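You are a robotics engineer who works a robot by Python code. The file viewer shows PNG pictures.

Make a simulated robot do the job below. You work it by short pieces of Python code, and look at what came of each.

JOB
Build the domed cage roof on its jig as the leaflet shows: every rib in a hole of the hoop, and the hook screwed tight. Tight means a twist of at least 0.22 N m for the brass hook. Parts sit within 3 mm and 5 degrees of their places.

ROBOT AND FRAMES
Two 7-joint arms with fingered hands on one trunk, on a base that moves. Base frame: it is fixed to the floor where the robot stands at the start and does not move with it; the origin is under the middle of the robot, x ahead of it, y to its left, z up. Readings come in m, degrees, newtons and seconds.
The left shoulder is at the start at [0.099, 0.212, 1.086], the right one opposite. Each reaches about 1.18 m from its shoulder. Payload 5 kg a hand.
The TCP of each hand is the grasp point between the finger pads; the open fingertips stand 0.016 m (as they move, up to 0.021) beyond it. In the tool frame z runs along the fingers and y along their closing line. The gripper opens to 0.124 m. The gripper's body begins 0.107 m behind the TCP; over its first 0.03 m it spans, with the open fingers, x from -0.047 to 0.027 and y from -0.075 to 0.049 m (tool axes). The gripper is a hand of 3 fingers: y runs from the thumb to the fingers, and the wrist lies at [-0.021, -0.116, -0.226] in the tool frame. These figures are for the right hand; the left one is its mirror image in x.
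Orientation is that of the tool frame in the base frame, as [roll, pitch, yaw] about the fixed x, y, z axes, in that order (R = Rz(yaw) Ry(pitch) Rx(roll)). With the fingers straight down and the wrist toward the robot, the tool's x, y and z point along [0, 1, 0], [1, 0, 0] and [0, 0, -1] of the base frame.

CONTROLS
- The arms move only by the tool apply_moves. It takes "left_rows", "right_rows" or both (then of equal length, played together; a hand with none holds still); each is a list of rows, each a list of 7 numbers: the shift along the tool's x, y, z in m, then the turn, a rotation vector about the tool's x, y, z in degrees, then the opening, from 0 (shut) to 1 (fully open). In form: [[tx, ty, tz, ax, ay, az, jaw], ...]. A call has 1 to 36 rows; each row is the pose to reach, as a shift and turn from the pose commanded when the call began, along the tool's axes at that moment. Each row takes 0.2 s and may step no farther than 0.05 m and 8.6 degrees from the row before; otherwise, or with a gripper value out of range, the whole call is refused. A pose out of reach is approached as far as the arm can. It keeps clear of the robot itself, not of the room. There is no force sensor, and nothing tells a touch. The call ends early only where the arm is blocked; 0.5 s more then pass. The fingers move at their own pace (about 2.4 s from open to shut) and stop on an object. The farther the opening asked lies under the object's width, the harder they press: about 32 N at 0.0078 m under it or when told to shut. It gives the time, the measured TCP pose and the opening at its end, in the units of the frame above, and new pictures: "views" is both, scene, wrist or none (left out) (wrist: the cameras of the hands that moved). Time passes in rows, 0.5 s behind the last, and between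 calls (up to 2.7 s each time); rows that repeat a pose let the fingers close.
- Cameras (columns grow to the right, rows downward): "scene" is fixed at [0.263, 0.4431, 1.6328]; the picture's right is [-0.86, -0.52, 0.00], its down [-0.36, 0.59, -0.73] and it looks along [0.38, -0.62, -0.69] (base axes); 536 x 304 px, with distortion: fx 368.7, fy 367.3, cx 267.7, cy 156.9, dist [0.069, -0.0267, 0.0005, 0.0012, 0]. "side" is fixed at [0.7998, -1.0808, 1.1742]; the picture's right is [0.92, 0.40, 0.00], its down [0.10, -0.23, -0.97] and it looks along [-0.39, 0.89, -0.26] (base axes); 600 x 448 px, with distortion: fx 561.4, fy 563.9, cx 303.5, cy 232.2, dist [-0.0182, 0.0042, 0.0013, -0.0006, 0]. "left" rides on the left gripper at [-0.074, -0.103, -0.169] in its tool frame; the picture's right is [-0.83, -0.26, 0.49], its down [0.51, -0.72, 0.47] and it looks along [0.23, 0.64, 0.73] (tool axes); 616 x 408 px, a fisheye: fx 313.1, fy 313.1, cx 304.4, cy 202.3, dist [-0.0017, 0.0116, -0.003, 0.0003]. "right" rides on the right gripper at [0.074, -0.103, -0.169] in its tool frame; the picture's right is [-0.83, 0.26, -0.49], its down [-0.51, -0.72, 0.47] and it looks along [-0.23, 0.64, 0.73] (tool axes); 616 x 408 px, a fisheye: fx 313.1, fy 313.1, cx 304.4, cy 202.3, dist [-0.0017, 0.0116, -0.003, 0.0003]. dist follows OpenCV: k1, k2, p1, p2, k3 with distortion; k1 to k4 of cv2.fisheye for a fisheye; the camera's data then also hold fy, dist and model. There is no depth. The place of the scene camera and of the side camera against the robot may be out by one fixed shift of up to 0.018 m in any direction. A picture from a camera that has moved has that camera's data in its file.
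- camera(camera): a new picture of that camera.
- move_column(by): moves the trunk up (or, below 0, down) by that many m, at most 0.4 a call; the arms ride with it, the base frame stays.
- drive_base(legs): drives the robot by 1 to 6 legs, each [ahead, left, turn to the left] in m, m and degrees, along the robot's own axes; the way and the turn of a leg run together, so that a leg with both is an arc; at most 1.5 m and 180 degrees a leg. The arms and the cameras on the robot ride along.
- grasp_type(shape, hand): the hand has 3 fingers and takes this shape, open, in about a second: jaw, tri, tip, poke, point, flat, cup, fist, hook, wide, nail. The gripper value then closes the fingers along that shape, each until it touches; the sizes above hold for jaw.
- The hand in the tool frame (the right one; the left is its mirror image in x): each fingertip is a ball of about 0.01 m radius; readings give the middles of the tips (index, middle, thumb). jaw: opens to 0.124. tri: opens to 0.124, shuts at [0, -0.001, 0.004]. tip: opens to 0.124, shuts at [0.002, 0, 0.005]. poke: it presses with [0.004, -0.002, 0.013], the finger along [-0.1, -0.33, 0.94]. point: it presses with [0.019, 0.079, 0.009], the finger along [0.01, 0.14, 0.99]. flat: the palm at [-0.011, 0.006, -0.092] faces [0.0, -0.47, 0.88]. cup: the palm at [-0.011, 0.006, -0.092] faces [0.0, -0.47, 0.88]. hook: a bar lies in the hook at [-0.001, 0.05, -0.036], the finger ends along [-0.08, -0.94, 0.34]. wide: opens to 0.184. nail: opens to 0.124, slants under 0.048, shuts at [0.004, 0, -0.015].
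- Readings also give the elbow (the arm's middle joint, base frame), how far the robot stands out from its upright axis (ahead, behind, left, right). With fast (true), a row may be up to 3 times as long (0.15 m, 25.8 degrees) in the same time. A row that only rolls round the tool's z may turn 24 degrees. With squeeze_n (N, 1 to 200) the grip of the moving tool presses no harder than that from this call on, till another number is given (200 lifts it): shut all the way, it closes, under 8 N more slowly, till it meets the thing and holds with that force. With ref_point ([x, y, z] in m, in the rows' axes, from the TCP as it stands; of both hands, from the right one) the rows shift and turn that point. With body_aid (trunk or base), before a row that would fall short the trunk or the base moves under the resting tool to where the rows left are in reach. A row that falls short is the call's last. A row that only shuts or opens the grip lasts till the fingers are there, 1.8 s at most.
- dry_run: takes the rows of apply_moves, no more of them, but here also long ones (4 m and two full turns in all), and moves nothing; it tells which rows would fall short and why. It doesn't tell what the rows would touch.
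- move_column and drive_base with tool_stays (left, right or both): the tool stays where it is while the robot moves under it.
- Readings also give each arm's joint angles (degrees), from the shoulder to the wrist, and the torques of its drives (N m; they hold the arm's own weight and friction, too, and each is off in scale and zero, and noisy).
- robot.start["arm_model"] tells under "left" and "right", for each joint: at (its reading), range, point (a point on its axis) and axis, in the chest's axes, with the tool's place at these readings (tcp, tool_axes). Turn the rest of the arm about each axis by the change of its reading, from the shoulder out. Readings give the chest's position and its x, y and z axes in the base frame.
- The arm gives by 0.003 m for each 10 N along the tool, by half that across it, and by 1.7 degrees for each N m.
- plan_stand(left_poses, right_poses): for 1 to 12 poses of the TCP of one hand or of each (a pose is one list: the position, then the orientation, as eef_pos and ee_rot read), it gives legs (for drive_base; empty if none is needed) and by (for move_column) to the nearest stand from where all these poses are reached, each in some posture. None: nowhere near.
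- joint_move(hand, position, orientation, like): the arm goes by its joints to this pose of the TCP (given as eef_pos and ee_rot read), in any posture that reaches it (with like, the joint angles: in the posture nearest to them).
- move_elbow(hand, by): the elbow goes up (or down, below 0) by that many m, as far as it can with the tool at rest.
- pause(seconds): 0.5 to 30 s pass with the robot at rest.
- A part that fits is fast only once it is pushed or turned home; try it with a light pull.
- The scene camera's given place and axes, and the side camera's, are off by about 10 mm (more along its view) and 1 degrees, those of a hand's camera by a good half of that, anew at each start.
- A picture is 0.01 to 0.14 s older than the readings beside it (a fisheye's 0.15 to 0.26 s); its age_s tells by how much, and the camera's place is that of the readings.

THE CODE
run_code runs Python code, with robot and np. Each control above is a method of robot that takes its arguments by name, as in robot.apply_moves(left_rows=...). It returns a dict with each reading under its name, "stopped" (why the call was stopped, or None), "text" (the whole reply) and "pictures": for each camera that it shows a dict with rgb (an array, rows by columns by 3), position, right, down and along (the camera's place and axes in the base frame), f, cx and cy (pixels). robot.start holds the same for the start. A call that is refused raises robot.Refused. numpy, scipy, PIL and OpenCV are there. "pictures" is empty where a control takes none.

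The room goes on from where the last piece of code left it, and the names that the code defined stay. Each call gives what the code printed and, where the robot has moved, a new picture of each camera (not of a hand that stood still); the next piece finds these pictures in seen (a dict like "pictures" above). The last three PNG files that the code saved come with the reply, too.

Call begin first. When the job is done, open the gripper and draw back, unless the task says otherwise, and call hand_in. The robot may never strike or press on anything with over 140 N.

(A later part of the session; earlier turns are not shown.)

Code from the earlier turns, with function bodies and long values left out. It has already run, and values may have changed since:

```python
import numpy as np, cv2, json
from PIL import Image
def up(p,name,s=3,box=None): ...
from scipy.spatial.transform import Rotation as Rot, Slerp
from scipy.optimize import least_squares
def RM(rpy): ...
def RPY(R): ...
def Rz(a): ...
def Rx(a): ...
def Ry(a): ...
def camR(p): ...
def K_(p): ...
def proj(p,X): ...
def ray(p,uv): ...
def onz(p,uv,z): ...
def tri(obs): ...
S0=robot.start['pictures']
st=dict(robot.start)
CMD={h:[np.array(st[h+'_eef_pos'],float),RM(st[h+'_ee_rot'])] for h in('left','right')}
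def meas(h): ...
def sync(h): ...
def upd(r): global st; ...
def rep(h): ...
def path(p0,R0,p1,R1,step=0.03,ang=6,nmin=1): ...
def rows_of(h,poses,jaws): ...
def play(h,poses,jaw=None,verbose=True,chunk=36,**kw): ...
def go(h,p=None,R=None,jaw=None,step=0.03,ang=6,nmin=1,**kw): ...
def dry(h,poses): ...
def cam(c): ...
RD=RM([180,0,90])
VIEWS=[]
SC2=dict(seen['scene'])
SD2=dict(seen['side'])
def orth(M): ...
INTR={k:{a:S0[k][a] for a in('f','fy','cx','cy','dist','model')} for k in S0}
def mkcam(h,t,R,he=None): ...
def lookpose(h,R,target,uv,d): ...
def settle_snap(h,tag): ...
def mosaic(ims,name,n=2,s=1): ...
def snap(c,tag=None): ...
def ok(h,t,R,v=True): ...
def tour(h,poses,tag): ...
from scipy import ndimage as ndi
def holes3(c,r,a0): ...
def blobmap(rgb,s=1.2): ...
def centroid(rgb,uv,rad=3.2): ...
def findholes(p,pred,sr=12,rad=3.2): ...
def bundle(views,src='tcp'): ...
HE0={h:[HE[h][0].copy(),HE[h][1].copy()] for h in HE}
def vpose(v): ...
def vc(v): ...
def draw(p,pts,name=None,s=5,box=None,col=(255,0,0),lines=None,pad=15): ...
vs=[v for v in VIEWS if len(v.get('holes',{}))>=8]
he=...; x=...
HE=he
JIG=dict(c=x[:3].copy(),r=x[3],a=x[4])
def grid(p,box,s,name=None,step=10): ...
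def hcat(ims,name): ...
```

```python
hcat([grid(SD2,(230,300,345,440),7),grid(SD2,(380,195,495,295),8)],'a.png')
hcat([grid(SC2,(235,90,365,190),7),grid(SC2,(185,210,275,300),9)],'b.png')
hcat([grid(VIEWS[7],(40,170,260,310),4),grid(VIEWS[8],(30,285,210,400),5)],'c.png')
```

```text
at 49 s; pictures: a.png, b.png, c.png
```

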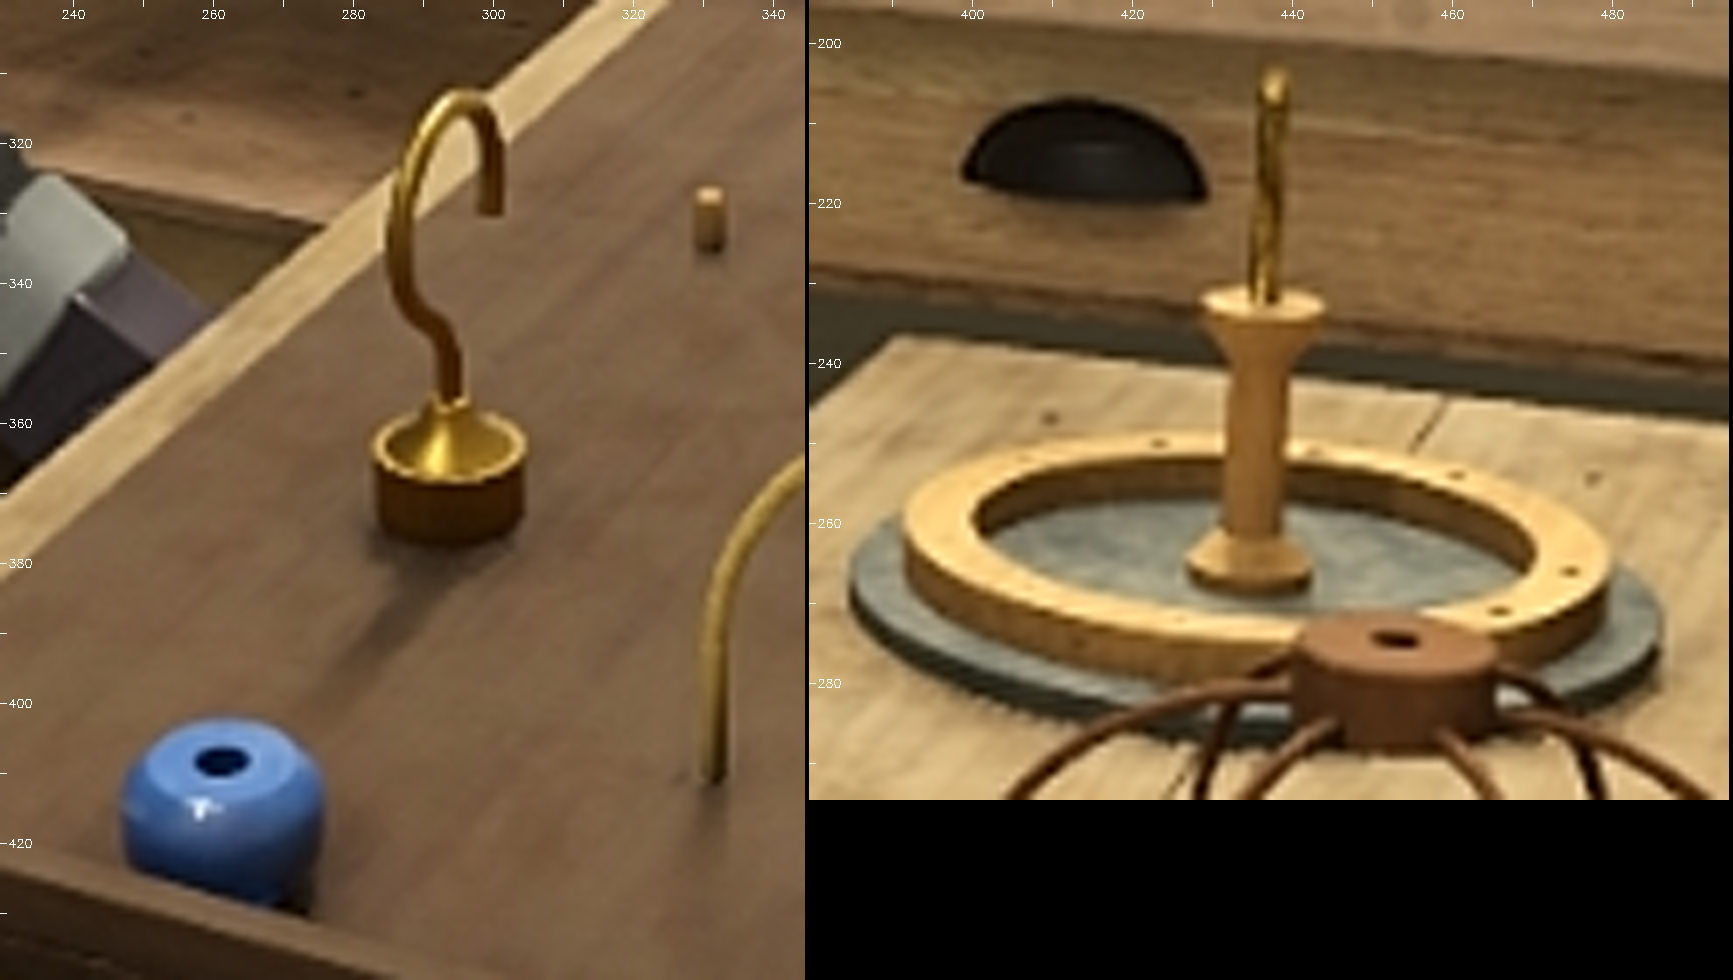

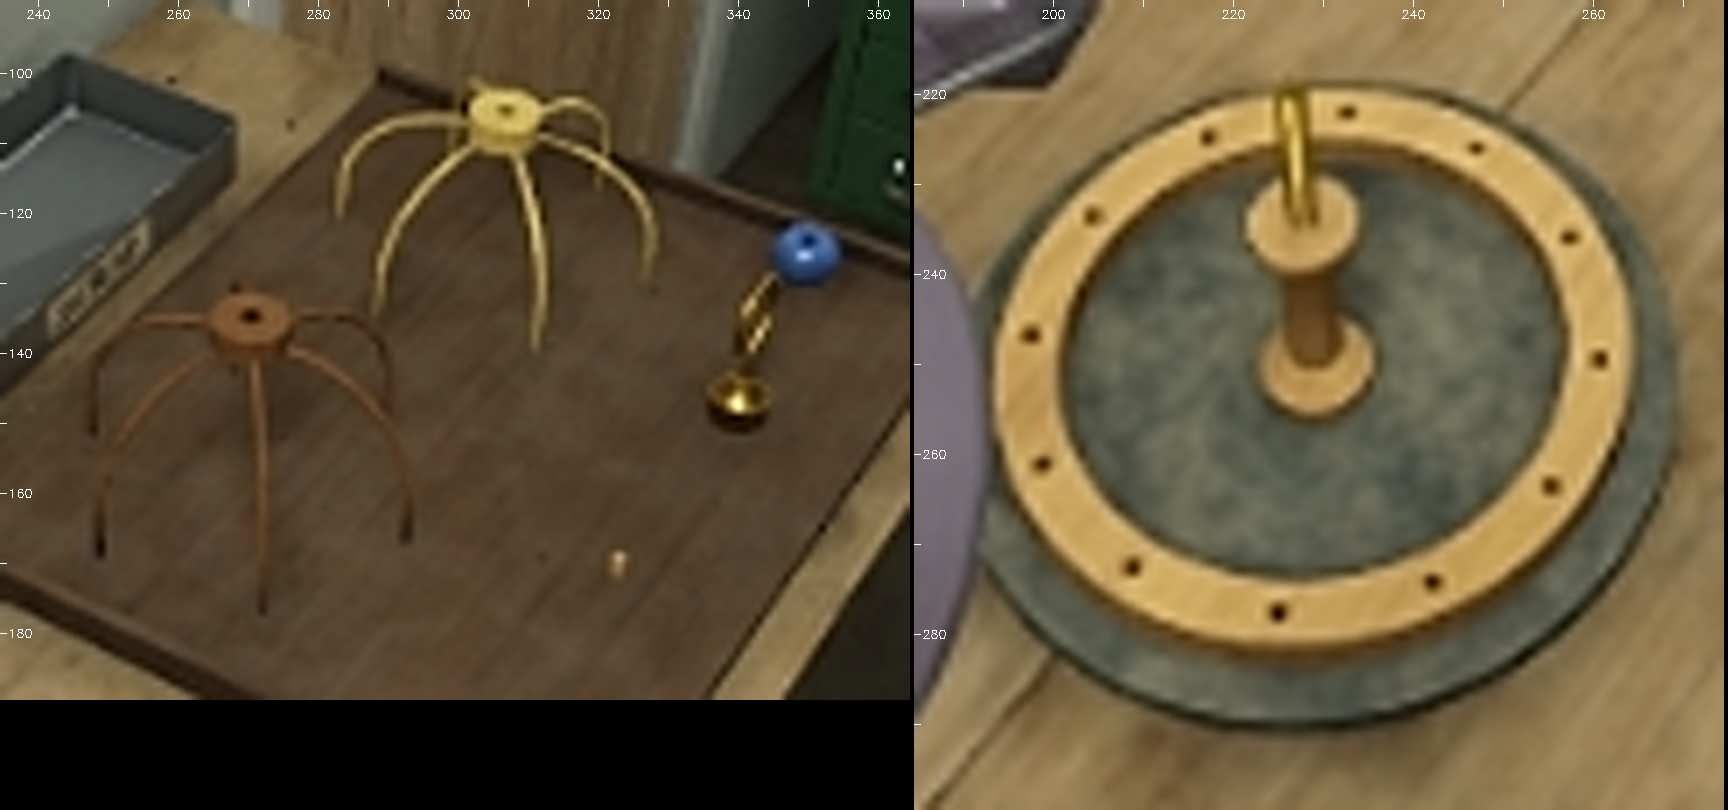

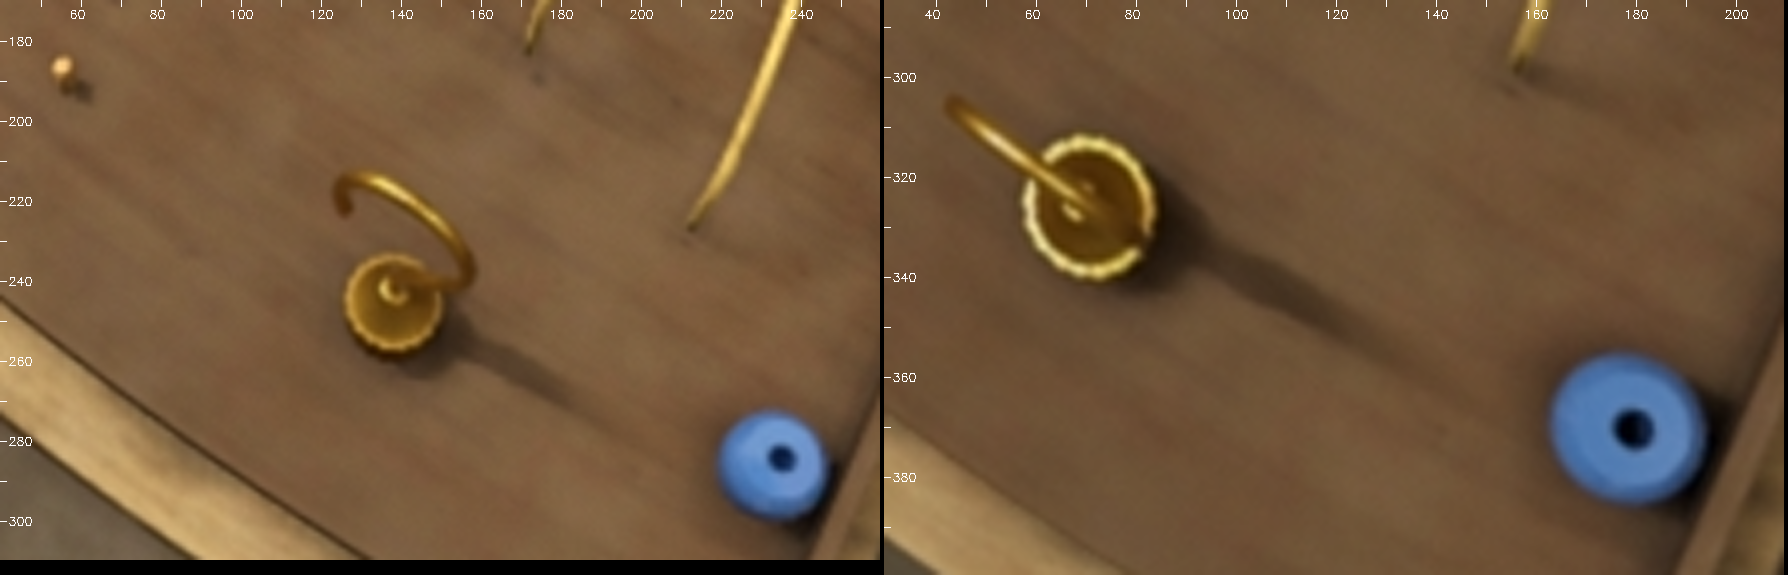

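```python
def px(box,s,X,Y,off=0): return np.array([box[0]+(X-off+0.5)/s-0.5,box[1]+(Y+0.5)/s-0.5])
SC2['cam']='scene'; SD2['cam']='side'
OBS=[] # (view,name,uv,sigma)
def add(v,box,s,off,**k):
    for n,pts in k.items():
        if isinstance(pts,tuple): pts=[pts]
        for q in pts: OBS.append([v,n,px(box,s,*q,off),0.6 if n.endswith('tip') else 0.3])
V=VIEWS
add(V[8],(100,160),6,0,Yc=(527,252),Ytip=[(205,181),(62,521),(341,832),(725,742),(795,402)])
add(V[9],(120,175),6,904,Yc=(1436,300),Ytip=[(1308,136),(1000,290),(1379,857),(1666,643),(1611,302)])
add(V[10],(90,150),6,0,Bc=(531,194),Btip=[(261,168),(87,457),(298,775),(674,743),(793,437)])
add(V[11],(140,155),6,904,Bc=(1508,259),Btip=[(1083,263),(1024,594),(1327,831),(1633,697),(1640,389)])
add(SD2,(320,260),7,0,Yc=(596,606),Ytip=[(85,1061),(817,916),(1089,1166)],Bc=(933,103),Btip=[(522,533),(745,431),(1113,470),(1308,631),(1096,765)])
add(SD2,(230,300),7,0,bead=(222,761),peg=(710,193),hookrim=(450,446))
add(SD2,(380,195),8,809,rodtop=(1274,68),post=(1263,303),hole=[(1159,442),(1314,452),(1457,473),(1570,571),(1498,611)])
add(SC2,(235,90),7,0,Yc=(506,110),Bc=(251,316),bead=(809,241),peg=(619,557),Btip=[(94,434),(100,556),(263,612),(406,542)],Ytip=[(340,218),(536,350),(379,313)])
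add(SC2,(185,210),9,914,post=(1302,222),hole=[(1347,112),(1476,148),(1569,236),(1599,358),(1551,486),(1432,582),(1278,612),(1132,567),(1043,463),(1031,334),(1093,215),(1208,137)])
add(V[7],(40,170),4,0,peg=(63,67),bead=(782,458),hookrim=(394,302),Ytip=[(528,51),(692,227)])
add(V[8],(30,285),5,884,bead=(1634,429),hookrim=(1090,208))
PAR=dict(jig=np.r_[JIG['c'],JIG['r'],JIG['a']],Y=np.array([0.68,-0.51,0.90,0.0806,0.812,0.]),B=np.array([0.68,-0.30,0.92,0.0806,0.812,0.]),
         bead=np.array([0.535,-0.58,0.835]),peg=np.array([0.52,-0.33,0.82]),hookrim=np.array([0.52,-0.46,0.825]),rodtop=np.array([0.95]),post=np.array([0.89]),
         left=np.r_[x[5:11]],right=np.r_[x[11:17]],scene=np.zeros(6),side=np.zeros(6))
def ring(c,r,z,a0,n):
    a=np.radians(a0+360/n*np.arange(n)); return np.c_[c[0]+r*np.cos(a),c[1]+r*np.sin(a),np.full(n,z)]
for nm,vv in(('Y',(V[8],V[9])),('B',(V[10],V[11]))):
    X,_=tri([(vc(o[0]),o[2]) for o in OBS if o[1]==nm+'c' and o[0]['cam']=='right']); print(nm,X)
    T=np.array([onz(vc(o[0]),o[2],0.815)[0] for o in OBS if o[1]==nm+'tip' and o[0]['cam']=='right'])
    a=np.angle(np.exp(6j*np.arctan2(T[:,1]-X[1],T[:,0]-X[0])).sum())/6; PAR[nm][:3]=X; PAR[nm][5]=np.degrees(a); print(np.degrees(a))
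# automatic extra observations of dark bores in the right views
for i in(7,8,9,10,11,12):
    for nm,X in(('Yc',PAR['Y'][:3]),('Bc',PAR['B'][:3])):
        if any(o[0] is V[i] and o[1]==nm for o in OBS): continue
        q=proj(vc(V[i]),X)[0]; c,s=centroid(V[i]['rgb'],q,5.5)
        if c is not None and s>0.5 and np.linalg.norm(c-q)<4 and (i,nm) in((7,'Yc'),(7,'Bc'),(8,'Bc'),(9,'Bc'),(11,'Yc')): OBS.append([V[i],nm,c,0.3]); print(i,nm,c-q)
def pts_of(P,n):
    if n=='Yc': return P['Y'][None,:3]
    if n=='Bc': return P['B'][None,:3]
    if n.endswith('tip'): q=P[n[0]]; return ring(q,q[3],q[4],q[5],6)
    if n=='hole': return holes3(P['jig'][:3],P['jig'][3],P['jig'][4])
    if n in('rodtop','post'): return np.r_[P['jig'][:2],P[n]][None]
    return P[n][None]
def fixcam(k,d):
    c=dict(INTR[k]); Rc=Rot.from_rotvec(d[3:]).as_matrix()@orth(camR(S0[k]).T)
    c.update(position=S0[k]['position']+d[:3],right=Rc[:,0],down=Rc[:,1],along=Rc[:,2]); return c
def heof(h,d): return [HE0[h][0]+d[:3],HE0[h][1]@Rot.from_rotvec(d[3:]).as_matrix()]
def bigbundle():
    obs=list(OBS)+[[v,'hole',uv,0.15] for v in VIEWS if len(v.get('holes',{}))>=8 for uv in v['holes'].values()]
    hv=[]; 
    for o in obs:
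        if not any(o[0] is v for v in hv): hv.append(o[0])
    groups=[(v,{}) for v in hv]
    for o in obs:
        g=[g for v,g in groups if v is o[0]][0]; g.setdefault(o[1],[]).append(np.r_[o[2],o[3]])
    keys=list(PAR); sl={};k=0
    for n in keys: sl[n]=slice(k,k+len(PAR[n])); k+=len(PAR[n])
    mv=[v for v in hv if v['cam'] in('left','right')]; base={id(v):vpose(v) for v in mv}; ix={id(v):k+6*i for i,v in enumerate(mv)}
    def f(x,show=False):
        P={n:x[sl[n]] for n in keys}; res=[]
        for v,g in groups:
            h=v['cam']
            if h in('left','right'):
                d=x[ix[id(v)]:ix[id(v)]+6]; t,R=base[id(v)]; ps=(t+d[:3],Rot.from_rotvec(d[3:]).as_matrix()@R)
                c=mkcam(h,*ps,heof(h,P[h])); res+=[d[:3]/0.0005,d[3:]/np.radians(0.12)]
                if show: v['pose']=ps
            else: c=fixcam(h,P[h])
            for n,L in g.items():
                L=np.array(L); q=proj(c,pts_of(P,n)); D=q[None]-L[:,None,:2]; j=np.linalg.norm(D,axis=2).argmin(1); e=D[np.arange(len(L)),j]
                res.append((e/L[:,2:]).ravel())
                if show and np.abs(e).max()>0.9: print(h,n,e.round(1).tolist())
        for h in('left','right'): res+=[P[h][:3]/0.005,P[h][3:]/0.01]
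        for h in('scene','side'): res+=[P[h][:3]/0.015,P[h][3:]/0.017]
        return np.concatenate(res)
    x0=np.r_[np.concatenate([PAR[n] for n in keys]),np.zeros(6*len(mv))]
    s=least_squares(f,x0,loss='soft_l1',f_scale=2,x_scale='jac',max_nfev=60); f(s.x,True)
    sd=np.sqrt(np.diag(np.linalg.inv(s.jac.T@s.jac)))
    print('cost',s.cost,len(s.fun))
    for n in keys: PAR[n]=s.x[sl[n]].copy(); print(n,PAR[n],'sd',sd[sl[n]])
    global HE,FIX,JIG
    HE={h:heof(h,PAR[h]) for h in('left','right')}; FIX={h:fixcam(h,PAR[h]) for h in('scene','side')}
    JIG=dict(c=PAR['jig'][:3],r=PAR['jig'][3],a=PAR['jig'][4])
# first align the fixed cameras on unambiguous points
for k,v in(('scene',SC2),('side',SD2)):
    oo=[o for o in OBS if o[0] is v and o[1] in('Yc','Bc','post')]
    s=least_squares(lambda d:np.r_[np.concatenate([proj(fixcam(k,d),pts_of(PAR,o[1]))[0]-o[2] for o in oo]),d[:3]/0.01,d[3:]/0.017],np.zeros(6)); PAR[k]=s.x
import time; t0=time.time(); bigbundle(); print(time.time()-t0)
```

```text
Y [ 0.6683 -0.5186  0.8997]
12.456213231392779
B [ 0.6837 -0.2986  0.9162]
5.671989552157343
7 Yc [-0.071   0.4717]
7 Bc [0.9895 0.9688]
8 Bc [1.6129 0.9687]
9 Bc [0.9734 0.8142]
11 Yc [-0.8083 -0.5552]
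cost 70.56327204501656 574
jig [ 0.5958  0.051   0.8244  0.081  -1.3234] sd [0.0004 0.0004 0.0016 0.0002 0.1052]
Y [ 0.6683 -0.5184  0.8994  0.081   0.8097 12.3619] sd [0.0007 0.0005 0.002  0.0003 0.002  0.1847]
B [ 0.6842 -0.2986  0.9158  0.0812  0.81    5.7204] sd [0.0005 0.0006 0.0019 0.0003 0.0019 0.1961]
bead [ 0.5256 -0.5906  0.8293] sd [0.0007 0.0006 0.0021]
peg [ 0.513  -0.3399  0.8216] sd [0.0006 0.0007 0.0019]
hookrim [ 0.5101 -0.4698  0.8232] sd [0.0006 0.0006 0.0021]
rodtop [0.9468] sd [0.0018]
post [0.8853] sd [0.0018]
left [ 0.0036  0.0045  0.0051  0.0073 -0.0014  0.0068] sd [0.0007 0.0007 0.002  0.0017 0.0017 0.0017]
right [ 0.0024 -0.0096 -0.0023 -0.0018  0.0102 -0.0063] sd [0.0006 0.0006 0.002  0.0014 0.0014 0.0014]
scene [-0.0121  0.012   0.0173 -0.0025  0.0183  0.0006] sd [0.004  0.0024 0.0048 0.0032 0.0047 0.0017]
side [-0.0047 -0.0027  0.002   0.0037  0.0083  0.0007] sd [0.0018 0.0017 0.0028 0.0017 0.0023 0.0014]
17.668848276138306
at 49 s; pictures: none, as the robot has not moved
```

```python
c6=vc(V[6]); print(onz(c6,[(504,200),(290,244),(420,5)],0.801))
print('shelf L',tri([(vc(V[14]),(277,8)),(vc(V[15]),(349,74)),(vc(V[18]),(274,20))]))
print('shelf R',tri([(vc(V[0]),(467,58)),(vc(V[5]),(551,36)),(vc(V[18]),(433,332))]))
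go('right',[0.60,-0.2,1.06],Rz(42.36)@RD,verbose=False)
r=upd(robot.grasp_type(shape='tip',hand='right')); print(r['right_fingertips'])
go('right',[0.6683,-0.5184,0.99],Rz(42.36)@RD,verbose=False)
go('right',[0.6683,-0.5184,0.95],jaw=0.42)
go('right',nmin=3)
print(st['right_fingertips'])
p=snap('right','pre'); s=snap('side','pre')
def tipsW(h): 
    t,R=meas(h); return np.array(st[h+'_fingertips'])@R.T+t
draw(vc(s),np.r_[tipsW('right'),[PAR['Y'][:3]]],'a.png',s=5,pad=60)
draw(vc(p),np.r_[tipsW('right'),[PAR['Y'][:3]]],'b.png',s=4,pad=60)
```

```text
[[ 0.4392  0.2994  0.801 ]
 [ 0.7987  0.2904  0.801 ]
 [ 0.4207 -0.3474  0.801 ]]
shelf L (array([0.7471, 0.2739, 1.0002]), [array([0.4, 2.1]), array([-0.7, -1.3]), array([ 0.7, -1.2])])
shelf R (array([ 0.7473, -0.1622,  0.9935]), [array([-0.8,  0.4]), array([ 1.1, -0.1]), array([0.1, 0.1])])
[[0.001, 0.0711, 0.0033], [-0.0133, -0.0047, -0.0549], [-0.0001, -0.0722, 0.0027]]
right t 56.0 pos [ 0.6702 -0.5178  0.9511] rot [-180.0, 0.0, 132.5] gap 0.0776 err mm [1.9 0.6 1.1] deg [-0.   0.   0.1] stopped None
    q [-11.0, 95.3, 52.5, 100.1, 113.2, -62.7, -31.9] tau [24.24, 25.89, 18.45, 0.26, 0.68, 0.75, -0.09] elbow [0.1634, -0.6842, 1.1311]
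right t 57.2 pos [ 0.6703 -0.5186  0.9505] rot [179.9, 0.1, 132.5] gap 0.0511 err mm [ 2.  -0.2  0.5] deg [-0.  -0.1  0.1] stopped None
    q [-10.9, 95.1, 52.6, 100.2, 113.1, -62.8, -31.9] tau [23.6, 25.74, 18.99, 0.93, 0.7, 0.8, -0.08] elbow [0.1614, -0.6891, 1.1337]
[[-0.0001, 0.0356, 0.0052], [-0.0137, -0.0034, -0.0577], [0.0001, -0.037, 0.0025]]
at 57 s; pictures: scene, right, side, a.png, b.png
```

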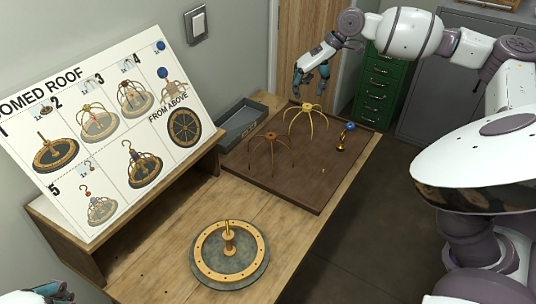

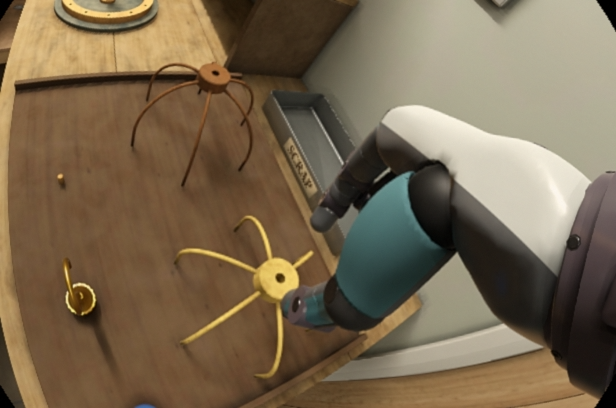

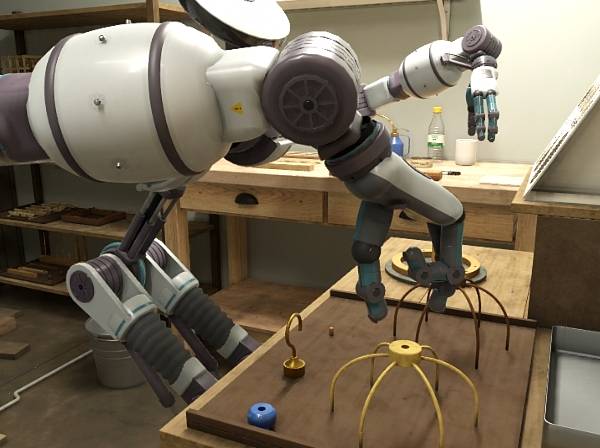

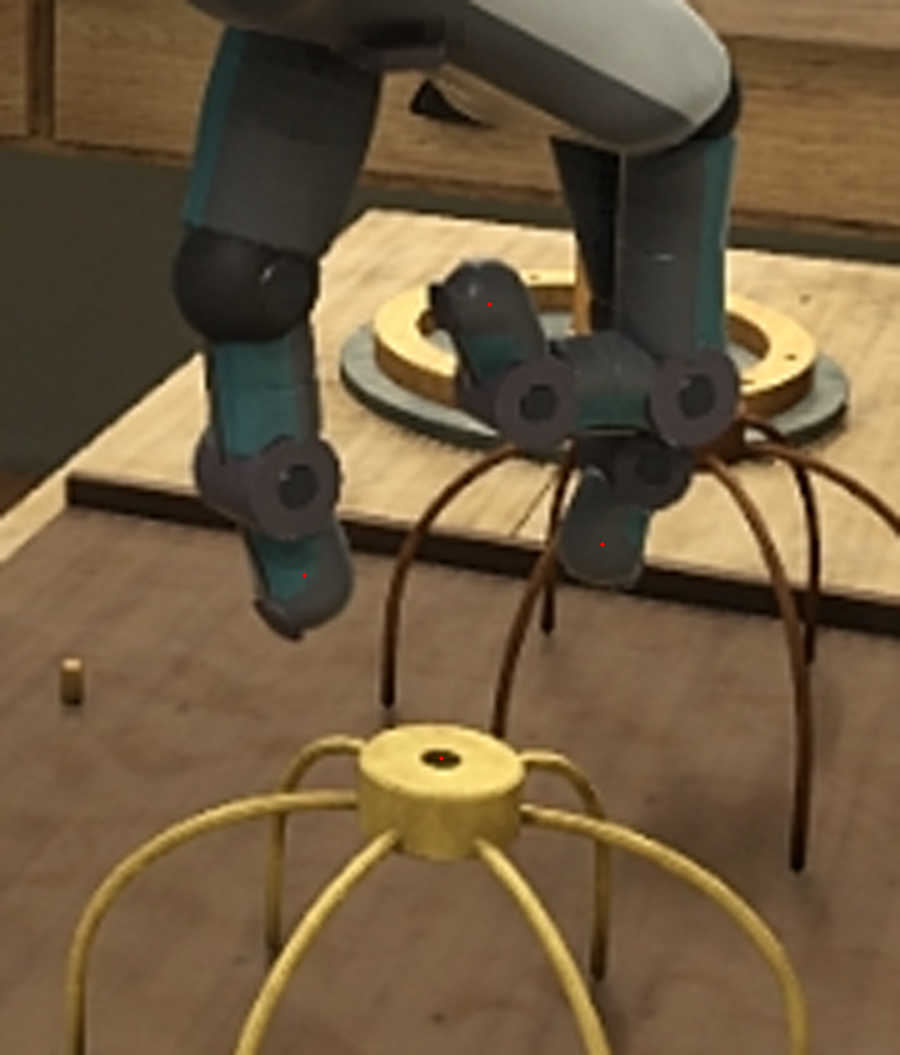

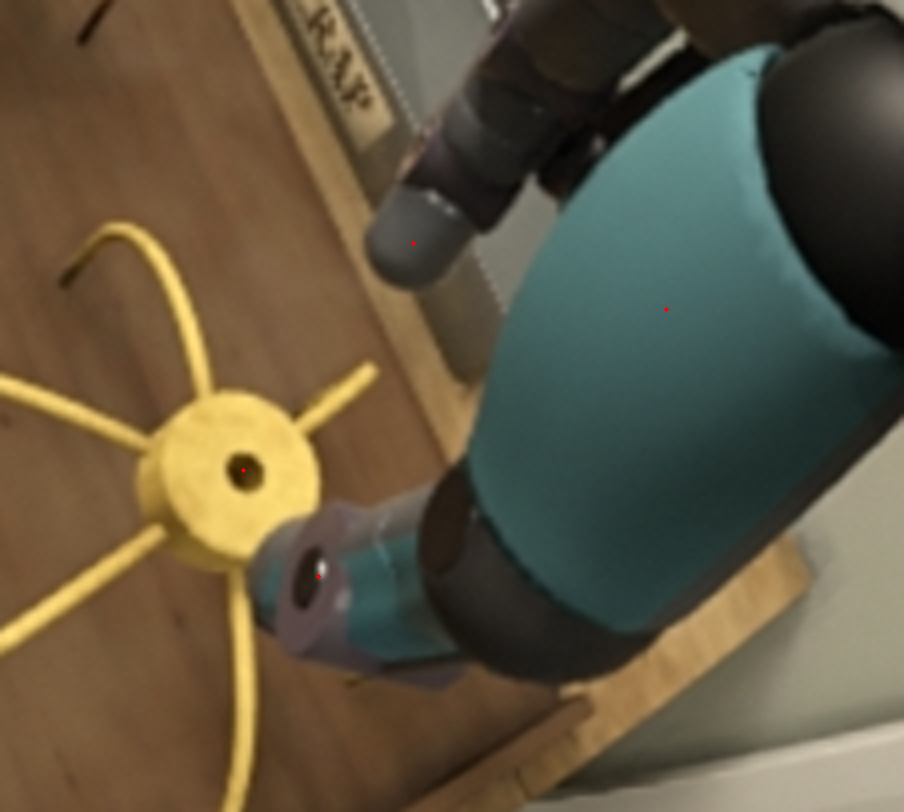

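```python
for h in('left','right'):
    vs=[v for v in VIEWS if v['cam']==h and 'cmd' in v]
    A=np.array([v['cmd'][0] for v in vs]); Bp=np.array([(v['pose'] if 'pose' in v else vpose(v))[0] for v in vs])
    dR=np.array([Rot.from_matrix((v['pose'] if 'pose' in v else vpose(v))[1]@v['cmd'][1].T).as_rotvec(degrees=True) for v in vs])
    print(h); print(np.c_[A,(Bp-A)*1000,dR].round(2))
```

```text
left
[[ 0.52  0.12  1.12 -0.93 -0.99 -0.98  0.11  0.04 -0.04]
 [ 0.58  0.16  1.   -0.03 -0.27 -2.15 -0.18  0.16  0.1 ]
 [ 0.65  0.09  1.01  0.2  -0.53 -1.35 -0.28 -0.09 -0.03]
 [ 0.63  0.17  1.   -0.66 -1.39 -2.03 -0.12 -0.04  0.2 ]
 [ 0.59  0.09  1.02  0.26 -0.33 -1.36 -0.02 -0.24  0.27]
 [ 0.56  0.09  1.03  0.14 -0.03 -1.06 -0.09 -0.08  0.25]
 [ 0.62  0.45  1.06  0.18 -1.   -0.68 -0.03  0.07  0.1 ]]
right
[[ 0.5  -0.6   1.    2.05 -0.61  0.68  0.02 -0.    0.04]
 [ 0.62 -0.62  1.    1.1   0.42  0.33  0.01  0.02  0.05]
 [ 0.68 -0.6   1.01  1.78 -0.37  0.42 -0.15 -0.04 -0.04]
 [ 0.62 -0.42  1.02  0.59 -0.09  0.93 -0.02  0.03  0.15]
 [ 0.66 -0.4   1.02  1.54 -0.59  0.71  0.12  0.   -0.  ]
 [ 0.56 -0.5   1.01  1.86 -0.91  1.57 -0.09 -0.15 -0.16]
 [ 0.58 -0.1   1.03  0.74  0.67  0.51 -0.17 -0.13  0.29]
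 [ 0.59 -0.06  1.    1.16 -0.86  0.35  0.14 -0.16 -0.08]
 [ 0.64  0.    1.01  1.42 -0.14 -0.03 -0.13 -0.22 -0.09]
 [ 0.66  0.03  1.01  0.98 -0.65 -0.28 -0.03 -0.2  -0.11]
 [ 0.64 -0.08  1.    0.96 -1.39  0.38  0.19  0.08 -0.14]
 [ 0.6  -0.    1.02  1.6  -0.82  0.31  0.09 -0.17 -0.1 ]
 [ 0.67 -0.52  0.95  1.31 -0.73  0.41 -0.06 -0.22  0.11]]
at 57 s; pictures: none, as the robot has not moved
```

```python
CMD['right'][0]=CMD['right'][0]+[0.0013,-0.0005,0.0005]; CMD['right'][1]=Rot.from_rotvec([0,-0.09,0],degrees=True).as_matrix()@CMD['right'][1]
CMD['left'][0]=CMD['left'][0]+[-0.0001,-0.0006,-0.0014]; CMD['left'][1]=Rot.from_rotvec([-0.09,0,0.12],degrees=True).as_matrix()@CMD['left'][1]
Ry_=Rz(PAR['Y'][5]+30)@RD
tg=PAR['Y'][:3]+[0,0,-0.0035]-Ry_@np.array([0,-0.0006,0])
go('right',tg+[0,0,0.03],Ry_,verbose=False)
go('right',tg,step=0.008)
p=settle_snap('right','pre'); s=snap('side','pre')
a,_=draw(vc(s),np.r_[tipsW('right')[[0,2]],[PAR['Y'][:3]]],s=6,pad=40)
b,_=draw(vc(p),np.r_[tipsW('right')[[0,2]],[PAR['Y'][:3]]],s=5,pad=50)
hcat([a,b],'a.png')
```

```text
right t 59.4 pos [ 0.6685 -0.5182  0.8967] rot [179.9, 0.1, 132.5] gap 0.0514 err mm [-0.2 -0.2  0.8] deg [-0.  -0.1  0.1] stopped None
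    q [-13.6, 94.5, 49.2, 101.0, 112.4, -57.3, -33.9] tau [20.52, 24.02, 18.52, -0.59, 0.74, 0.52, -0.01] elbow [0.1587, -0.6883, 1.1219]
at 60 s; pictures: scene, right, side, a.png
```

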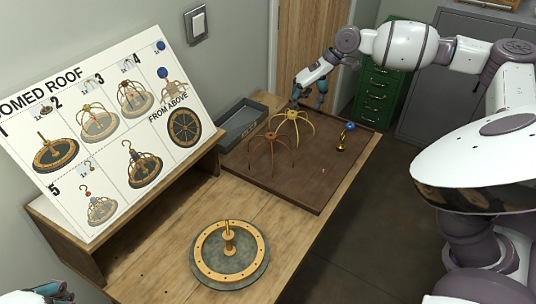

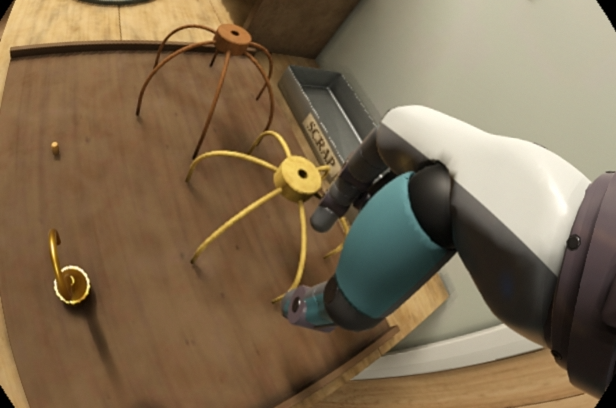

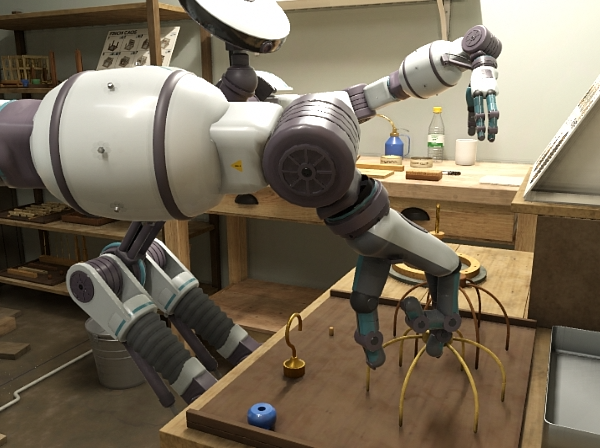

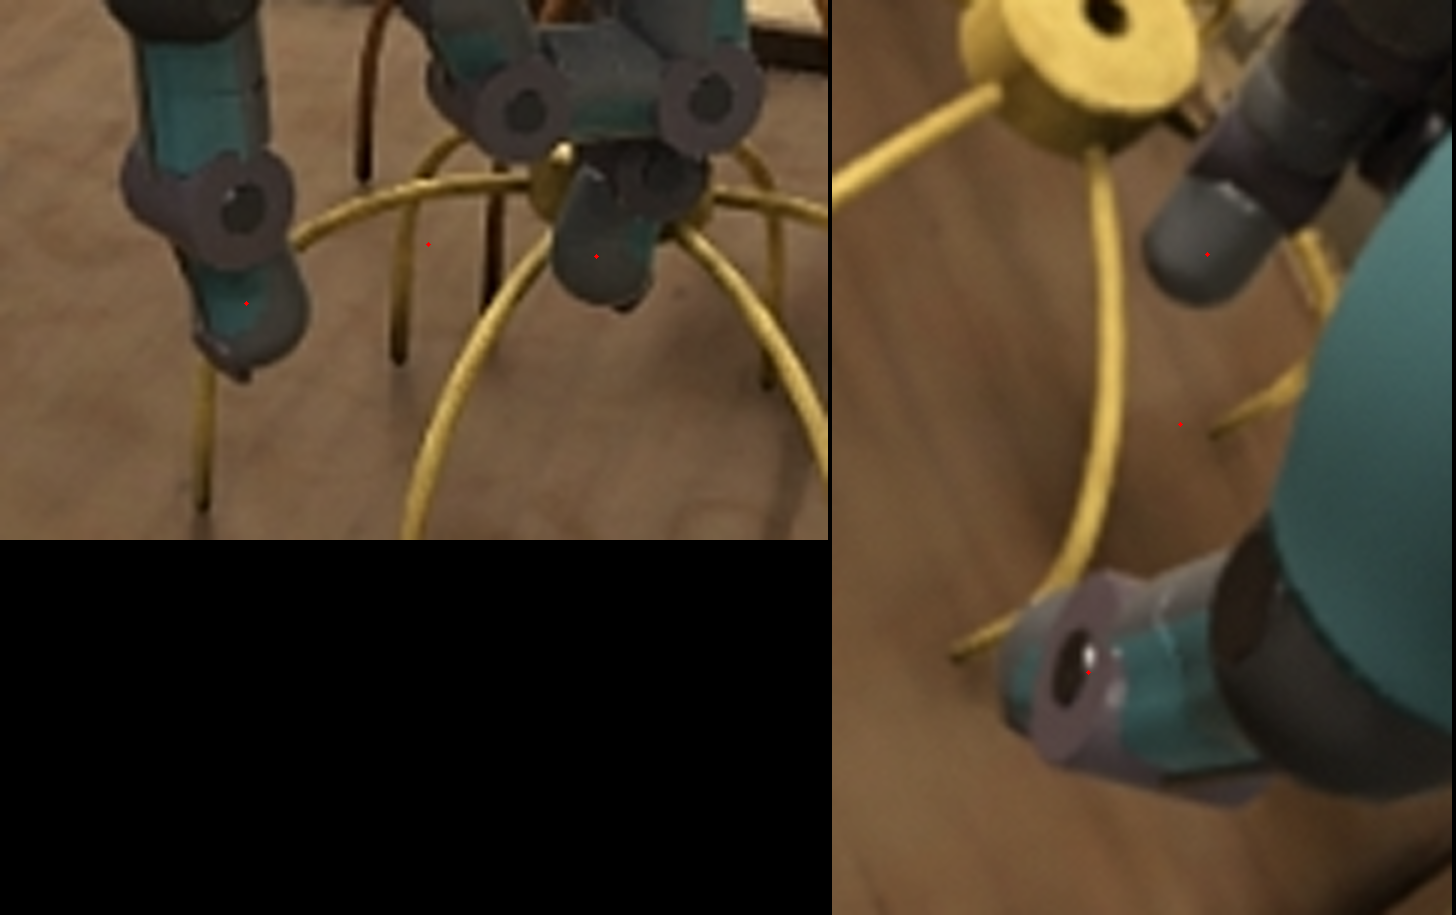

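```python
pp=VIEWS[-2]; ss=VIEWS[-1]
grid(pp,(120,0,400,330),4,'a.png')
grid(ss,(330,260,540,448),6,'b.png')
grid(seen['scene'],(230,50,370,190),7,'c.png')
print(st['text'])
```

```text
t: 59.9
left_eef_pos: [0.6194, 0.4501, 1.0584]
left_ee_rot: [179.9, 0.2, 20.0]
left_finger_gap: 0.1237
left_shape: jaw
left_fingertips: [[-0.0082, 0.0715, 0.0034], [0.0156, 0.072, 0.0052], [0.0007, -0.0721, 0.0021]]
left_joint angles: [129.2, 80.9, -71.4, 100.7, 122.2, -85.9, -44.6]
left_joint torques: [20.62, -0.2, 15.31, -3.22, 0.17, 1.1, 0.43]
left_elbow: [0.203, 0.6812, 1.1197]
right_eef_pos: [0.6685, -0.5184, 0.8963]
right_ee_rot: [179.9, 0.1, 132.5]
right_finger_gap: 0.0514
right_shape: tip
right_fingertips: [[-0.0001, 0.0356, 0.0052], [-0.0137, -0.0034, -0.0577], [0.0001, -0.037, 0.0025]]
right_joint angles: [-13.6, 94.5, 49.2, 101.0, 112.4, -57.3, -34.0]
right_joint torques: [23.42, 25.29, 19.11, 0.03, 0.84, 0.59, 0.04]
right_elbow: [0.1587, -0.6883, 1.1219]
trunk travel left (down, up): [-0.291, 0.272]
robot x, y, heading: [0.0004, -0.0016, 0.1]
stands out: [0.726, 0.295, 0.755, 0.767]
chest position: [0.0811, -0.0006, 1.1108]
chest axes: [[0.814, 0.0, -0.5809], [0.0, 1.0, 0.0], [0.5809, 0.0, 0.814]]
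at 60 s; pictures: a.png, b.png, c.png
```

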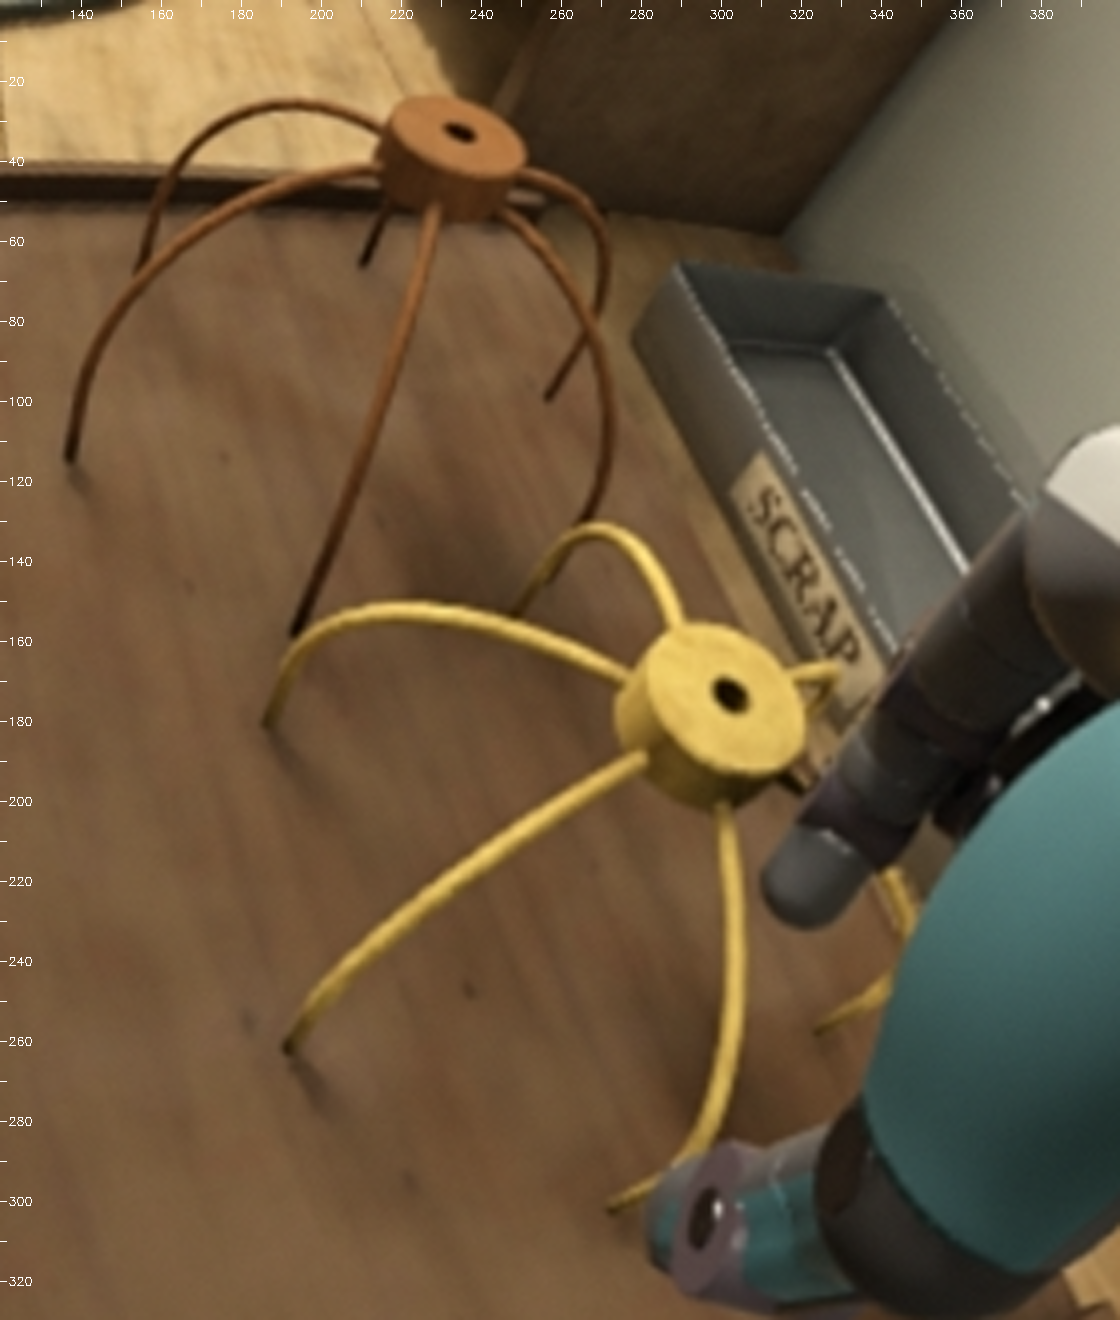

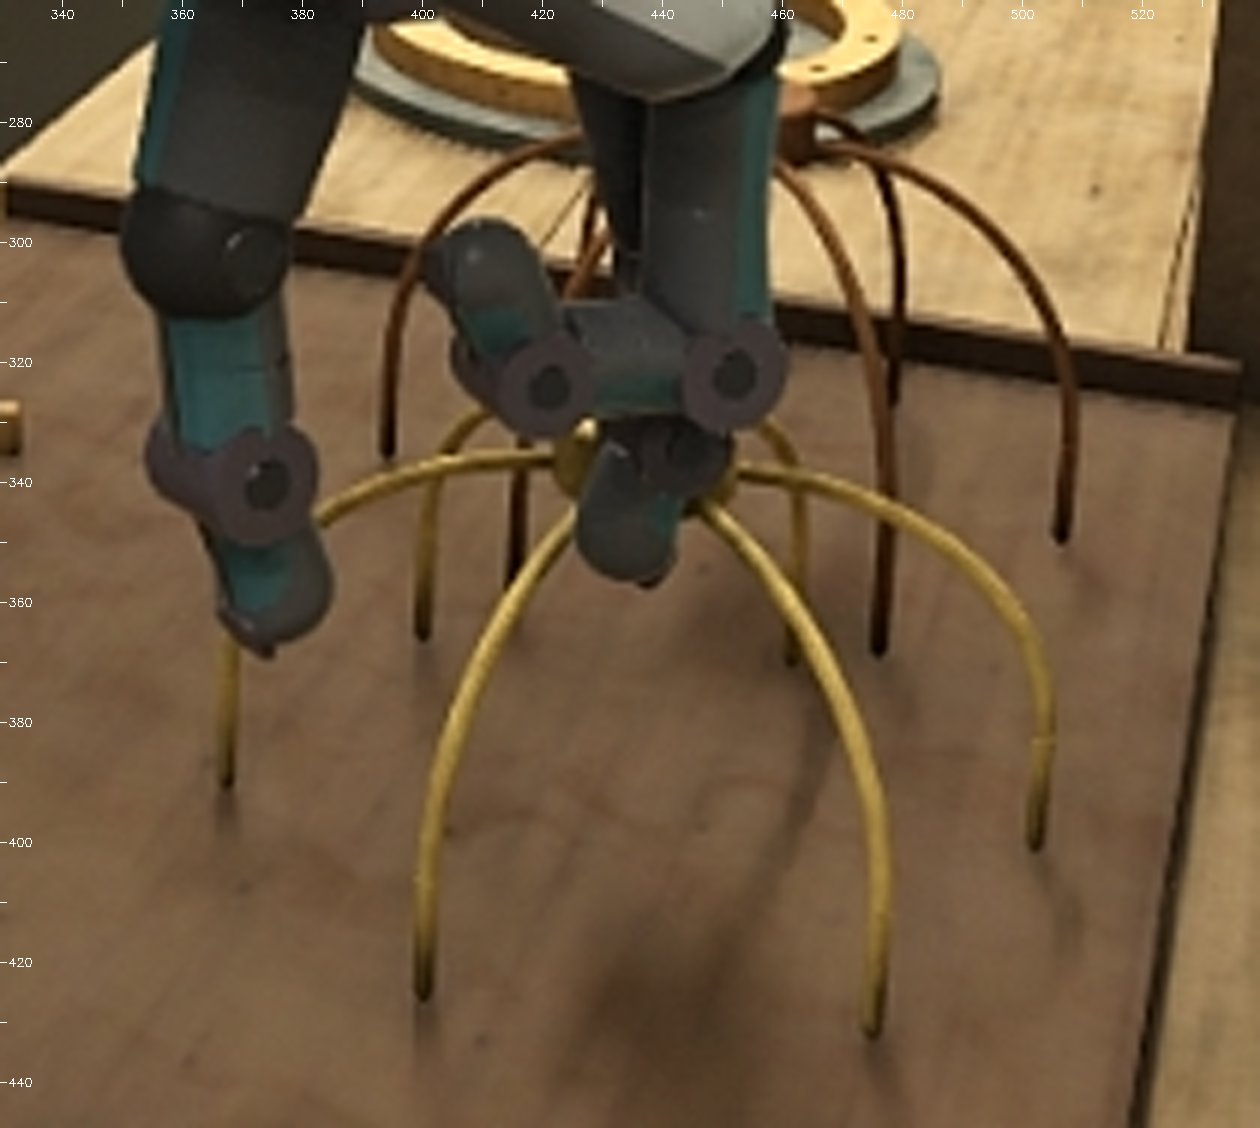

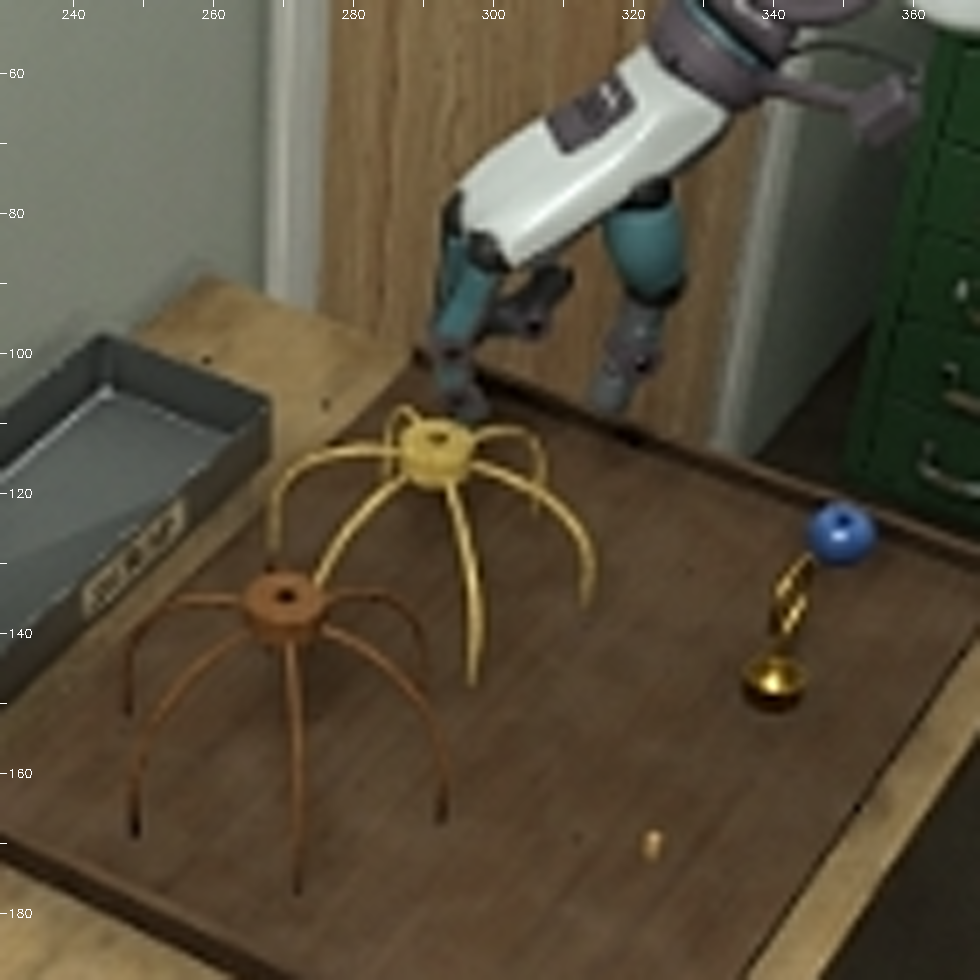

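```python
def fit_spider(obs,q0):
    # obs: list of (cam,'c'/'t',uv); q=(x,y,ztop,r,ztip,angle): fits x,y,angle
    def f(x):
        q=q0.copy(); q[[0,1,5]]=x; res=[]
        for c,k,uv in obs:
            P_=q[None,:3] if k=='c' else ring(q,q[3],q[4],q[5],6)
            D=proj(c,P_)-uv; res.append(D[np.linalg.norm(D,axis=1).argmin()])
        return np.concatenate(res)
    s=least_squares(f,q0[[0,1,5]],x_scale=[1e-3,1e-3,1]); q=q0.copy(); q[[0,1,5]]=s.x; print(q,'res',s.fun.round(1)); return q
cp,cs=vc(pp),vc(ss); sc=dict(seen['scene']); sc['cam']='scene'; cc=vc(sc)
obs=[(cp,'c',px((120,0),4,730,695))]+[(cp,'t',px((120,0),4,*q)) for q in[(268,724),(288,1050),(611,1211),(817,1030),(516,612)]]+[(cs,'t',px((330,260),6,*q)) for q in[(226,785),(424,997),(875,1035),(1036,849),(423,637),(792,663)]]+[(cc,'c',px((230,50),7,438,438))]
q0=PAR['Y'].copy(); q0[:2]=onz(cp,obs[0][2],q0[2])[0,:2]
Y2=fit_spider(obs,q0); print(Y2-PAR['Y'])
obs=[(cp,'c',px((120,0),4,459,131))]+[(cp,'t',px((120,0),4,*q)) for q in[(70,459),(295,634),(548,400),(362,265)]]
B2=fit_spider(obs,PAR['B'].copy()); print(B2-PAR['B'])
```

```text
[ 0.692  -0.4547  0.8994  0.081   0.8097 14.2064] res [ 0.9 -0.4  0.4  0.2  0.7 -0.9  0.2 -1.2  0.1  0.  -1.1  2.7  0.1 -0.2 -0.2 -0.4 -0.9 -0.3 -0.5 -0.4 -0.   0.1 -0.3  0.1 -0.1  0.3]
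[0.0237 0.0637 0.     0.     0.     1.8444]
[ 0.6833 -0.2983  0.9158  0.0812  0.81    5.6905] res [ 0.6 -0.3 -0.4  0.1 -0.2  0.4 -0.1 -0.4  0.2 -0.2]
[-0.0009  0.0004  0.      0.      0.     -0.0299]
at 60 s; pictures: none, as the robot has not moved
```

```python
go('right',CMD['right'][0]+[0,0,0.06],step=0.01,verbose=False)
Ry_=Rz(Y2[5]+30)@RD
tg=Y2[:3]+[0,0,-0.0035]-Ry_@np.array([0,-0.0006,0])
go('right',tg+[0,0,0.06],Ry_,step=0.02,verbose=False)
ims=[]
def darkc(c,X,rad=5.5):
    q=proj(c,X)[0]; u,s=centroid(c['rgb'],q,rad); return u,q
for dz in(0.04,0.026,0.018):
    go('right',tg+[0,0,dz],step=0.005,verbose=False)
    p=settle_snap('right','pre'); s=snap('side','pre')
    u,q=darkc(vc(p),Y2[:3]); print(dz,u,q, None if u is None else onz(vc(p),u,Y2[2])-Y2[:3])
    ims.append(draw(vc(s),np.r_[ring(Y2,Y2[3],Y2[4],Y2[5],6),[Y2[:3]]],s=3,box=(350,250,530,448))[0])
    if u is None or np.linalg.norm(u-q)>3: break
hcat(ims,'a.png')
```

```text
0.04 [289.9654 273.2183] [289.9071 272.8379] [[-0.0001 -0.0003  0.    ]]
0.026 [298.0205 267.6489] [297.8263 267.2559] [[ 0.     -0.0003  0.    ]]
0.018 [303.4618 264.2091] [302.8494 263.4865] [[ 0.0002 -0.0007  0.    ]]
at 67 s; pictures: scene, right, side, a.png
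```

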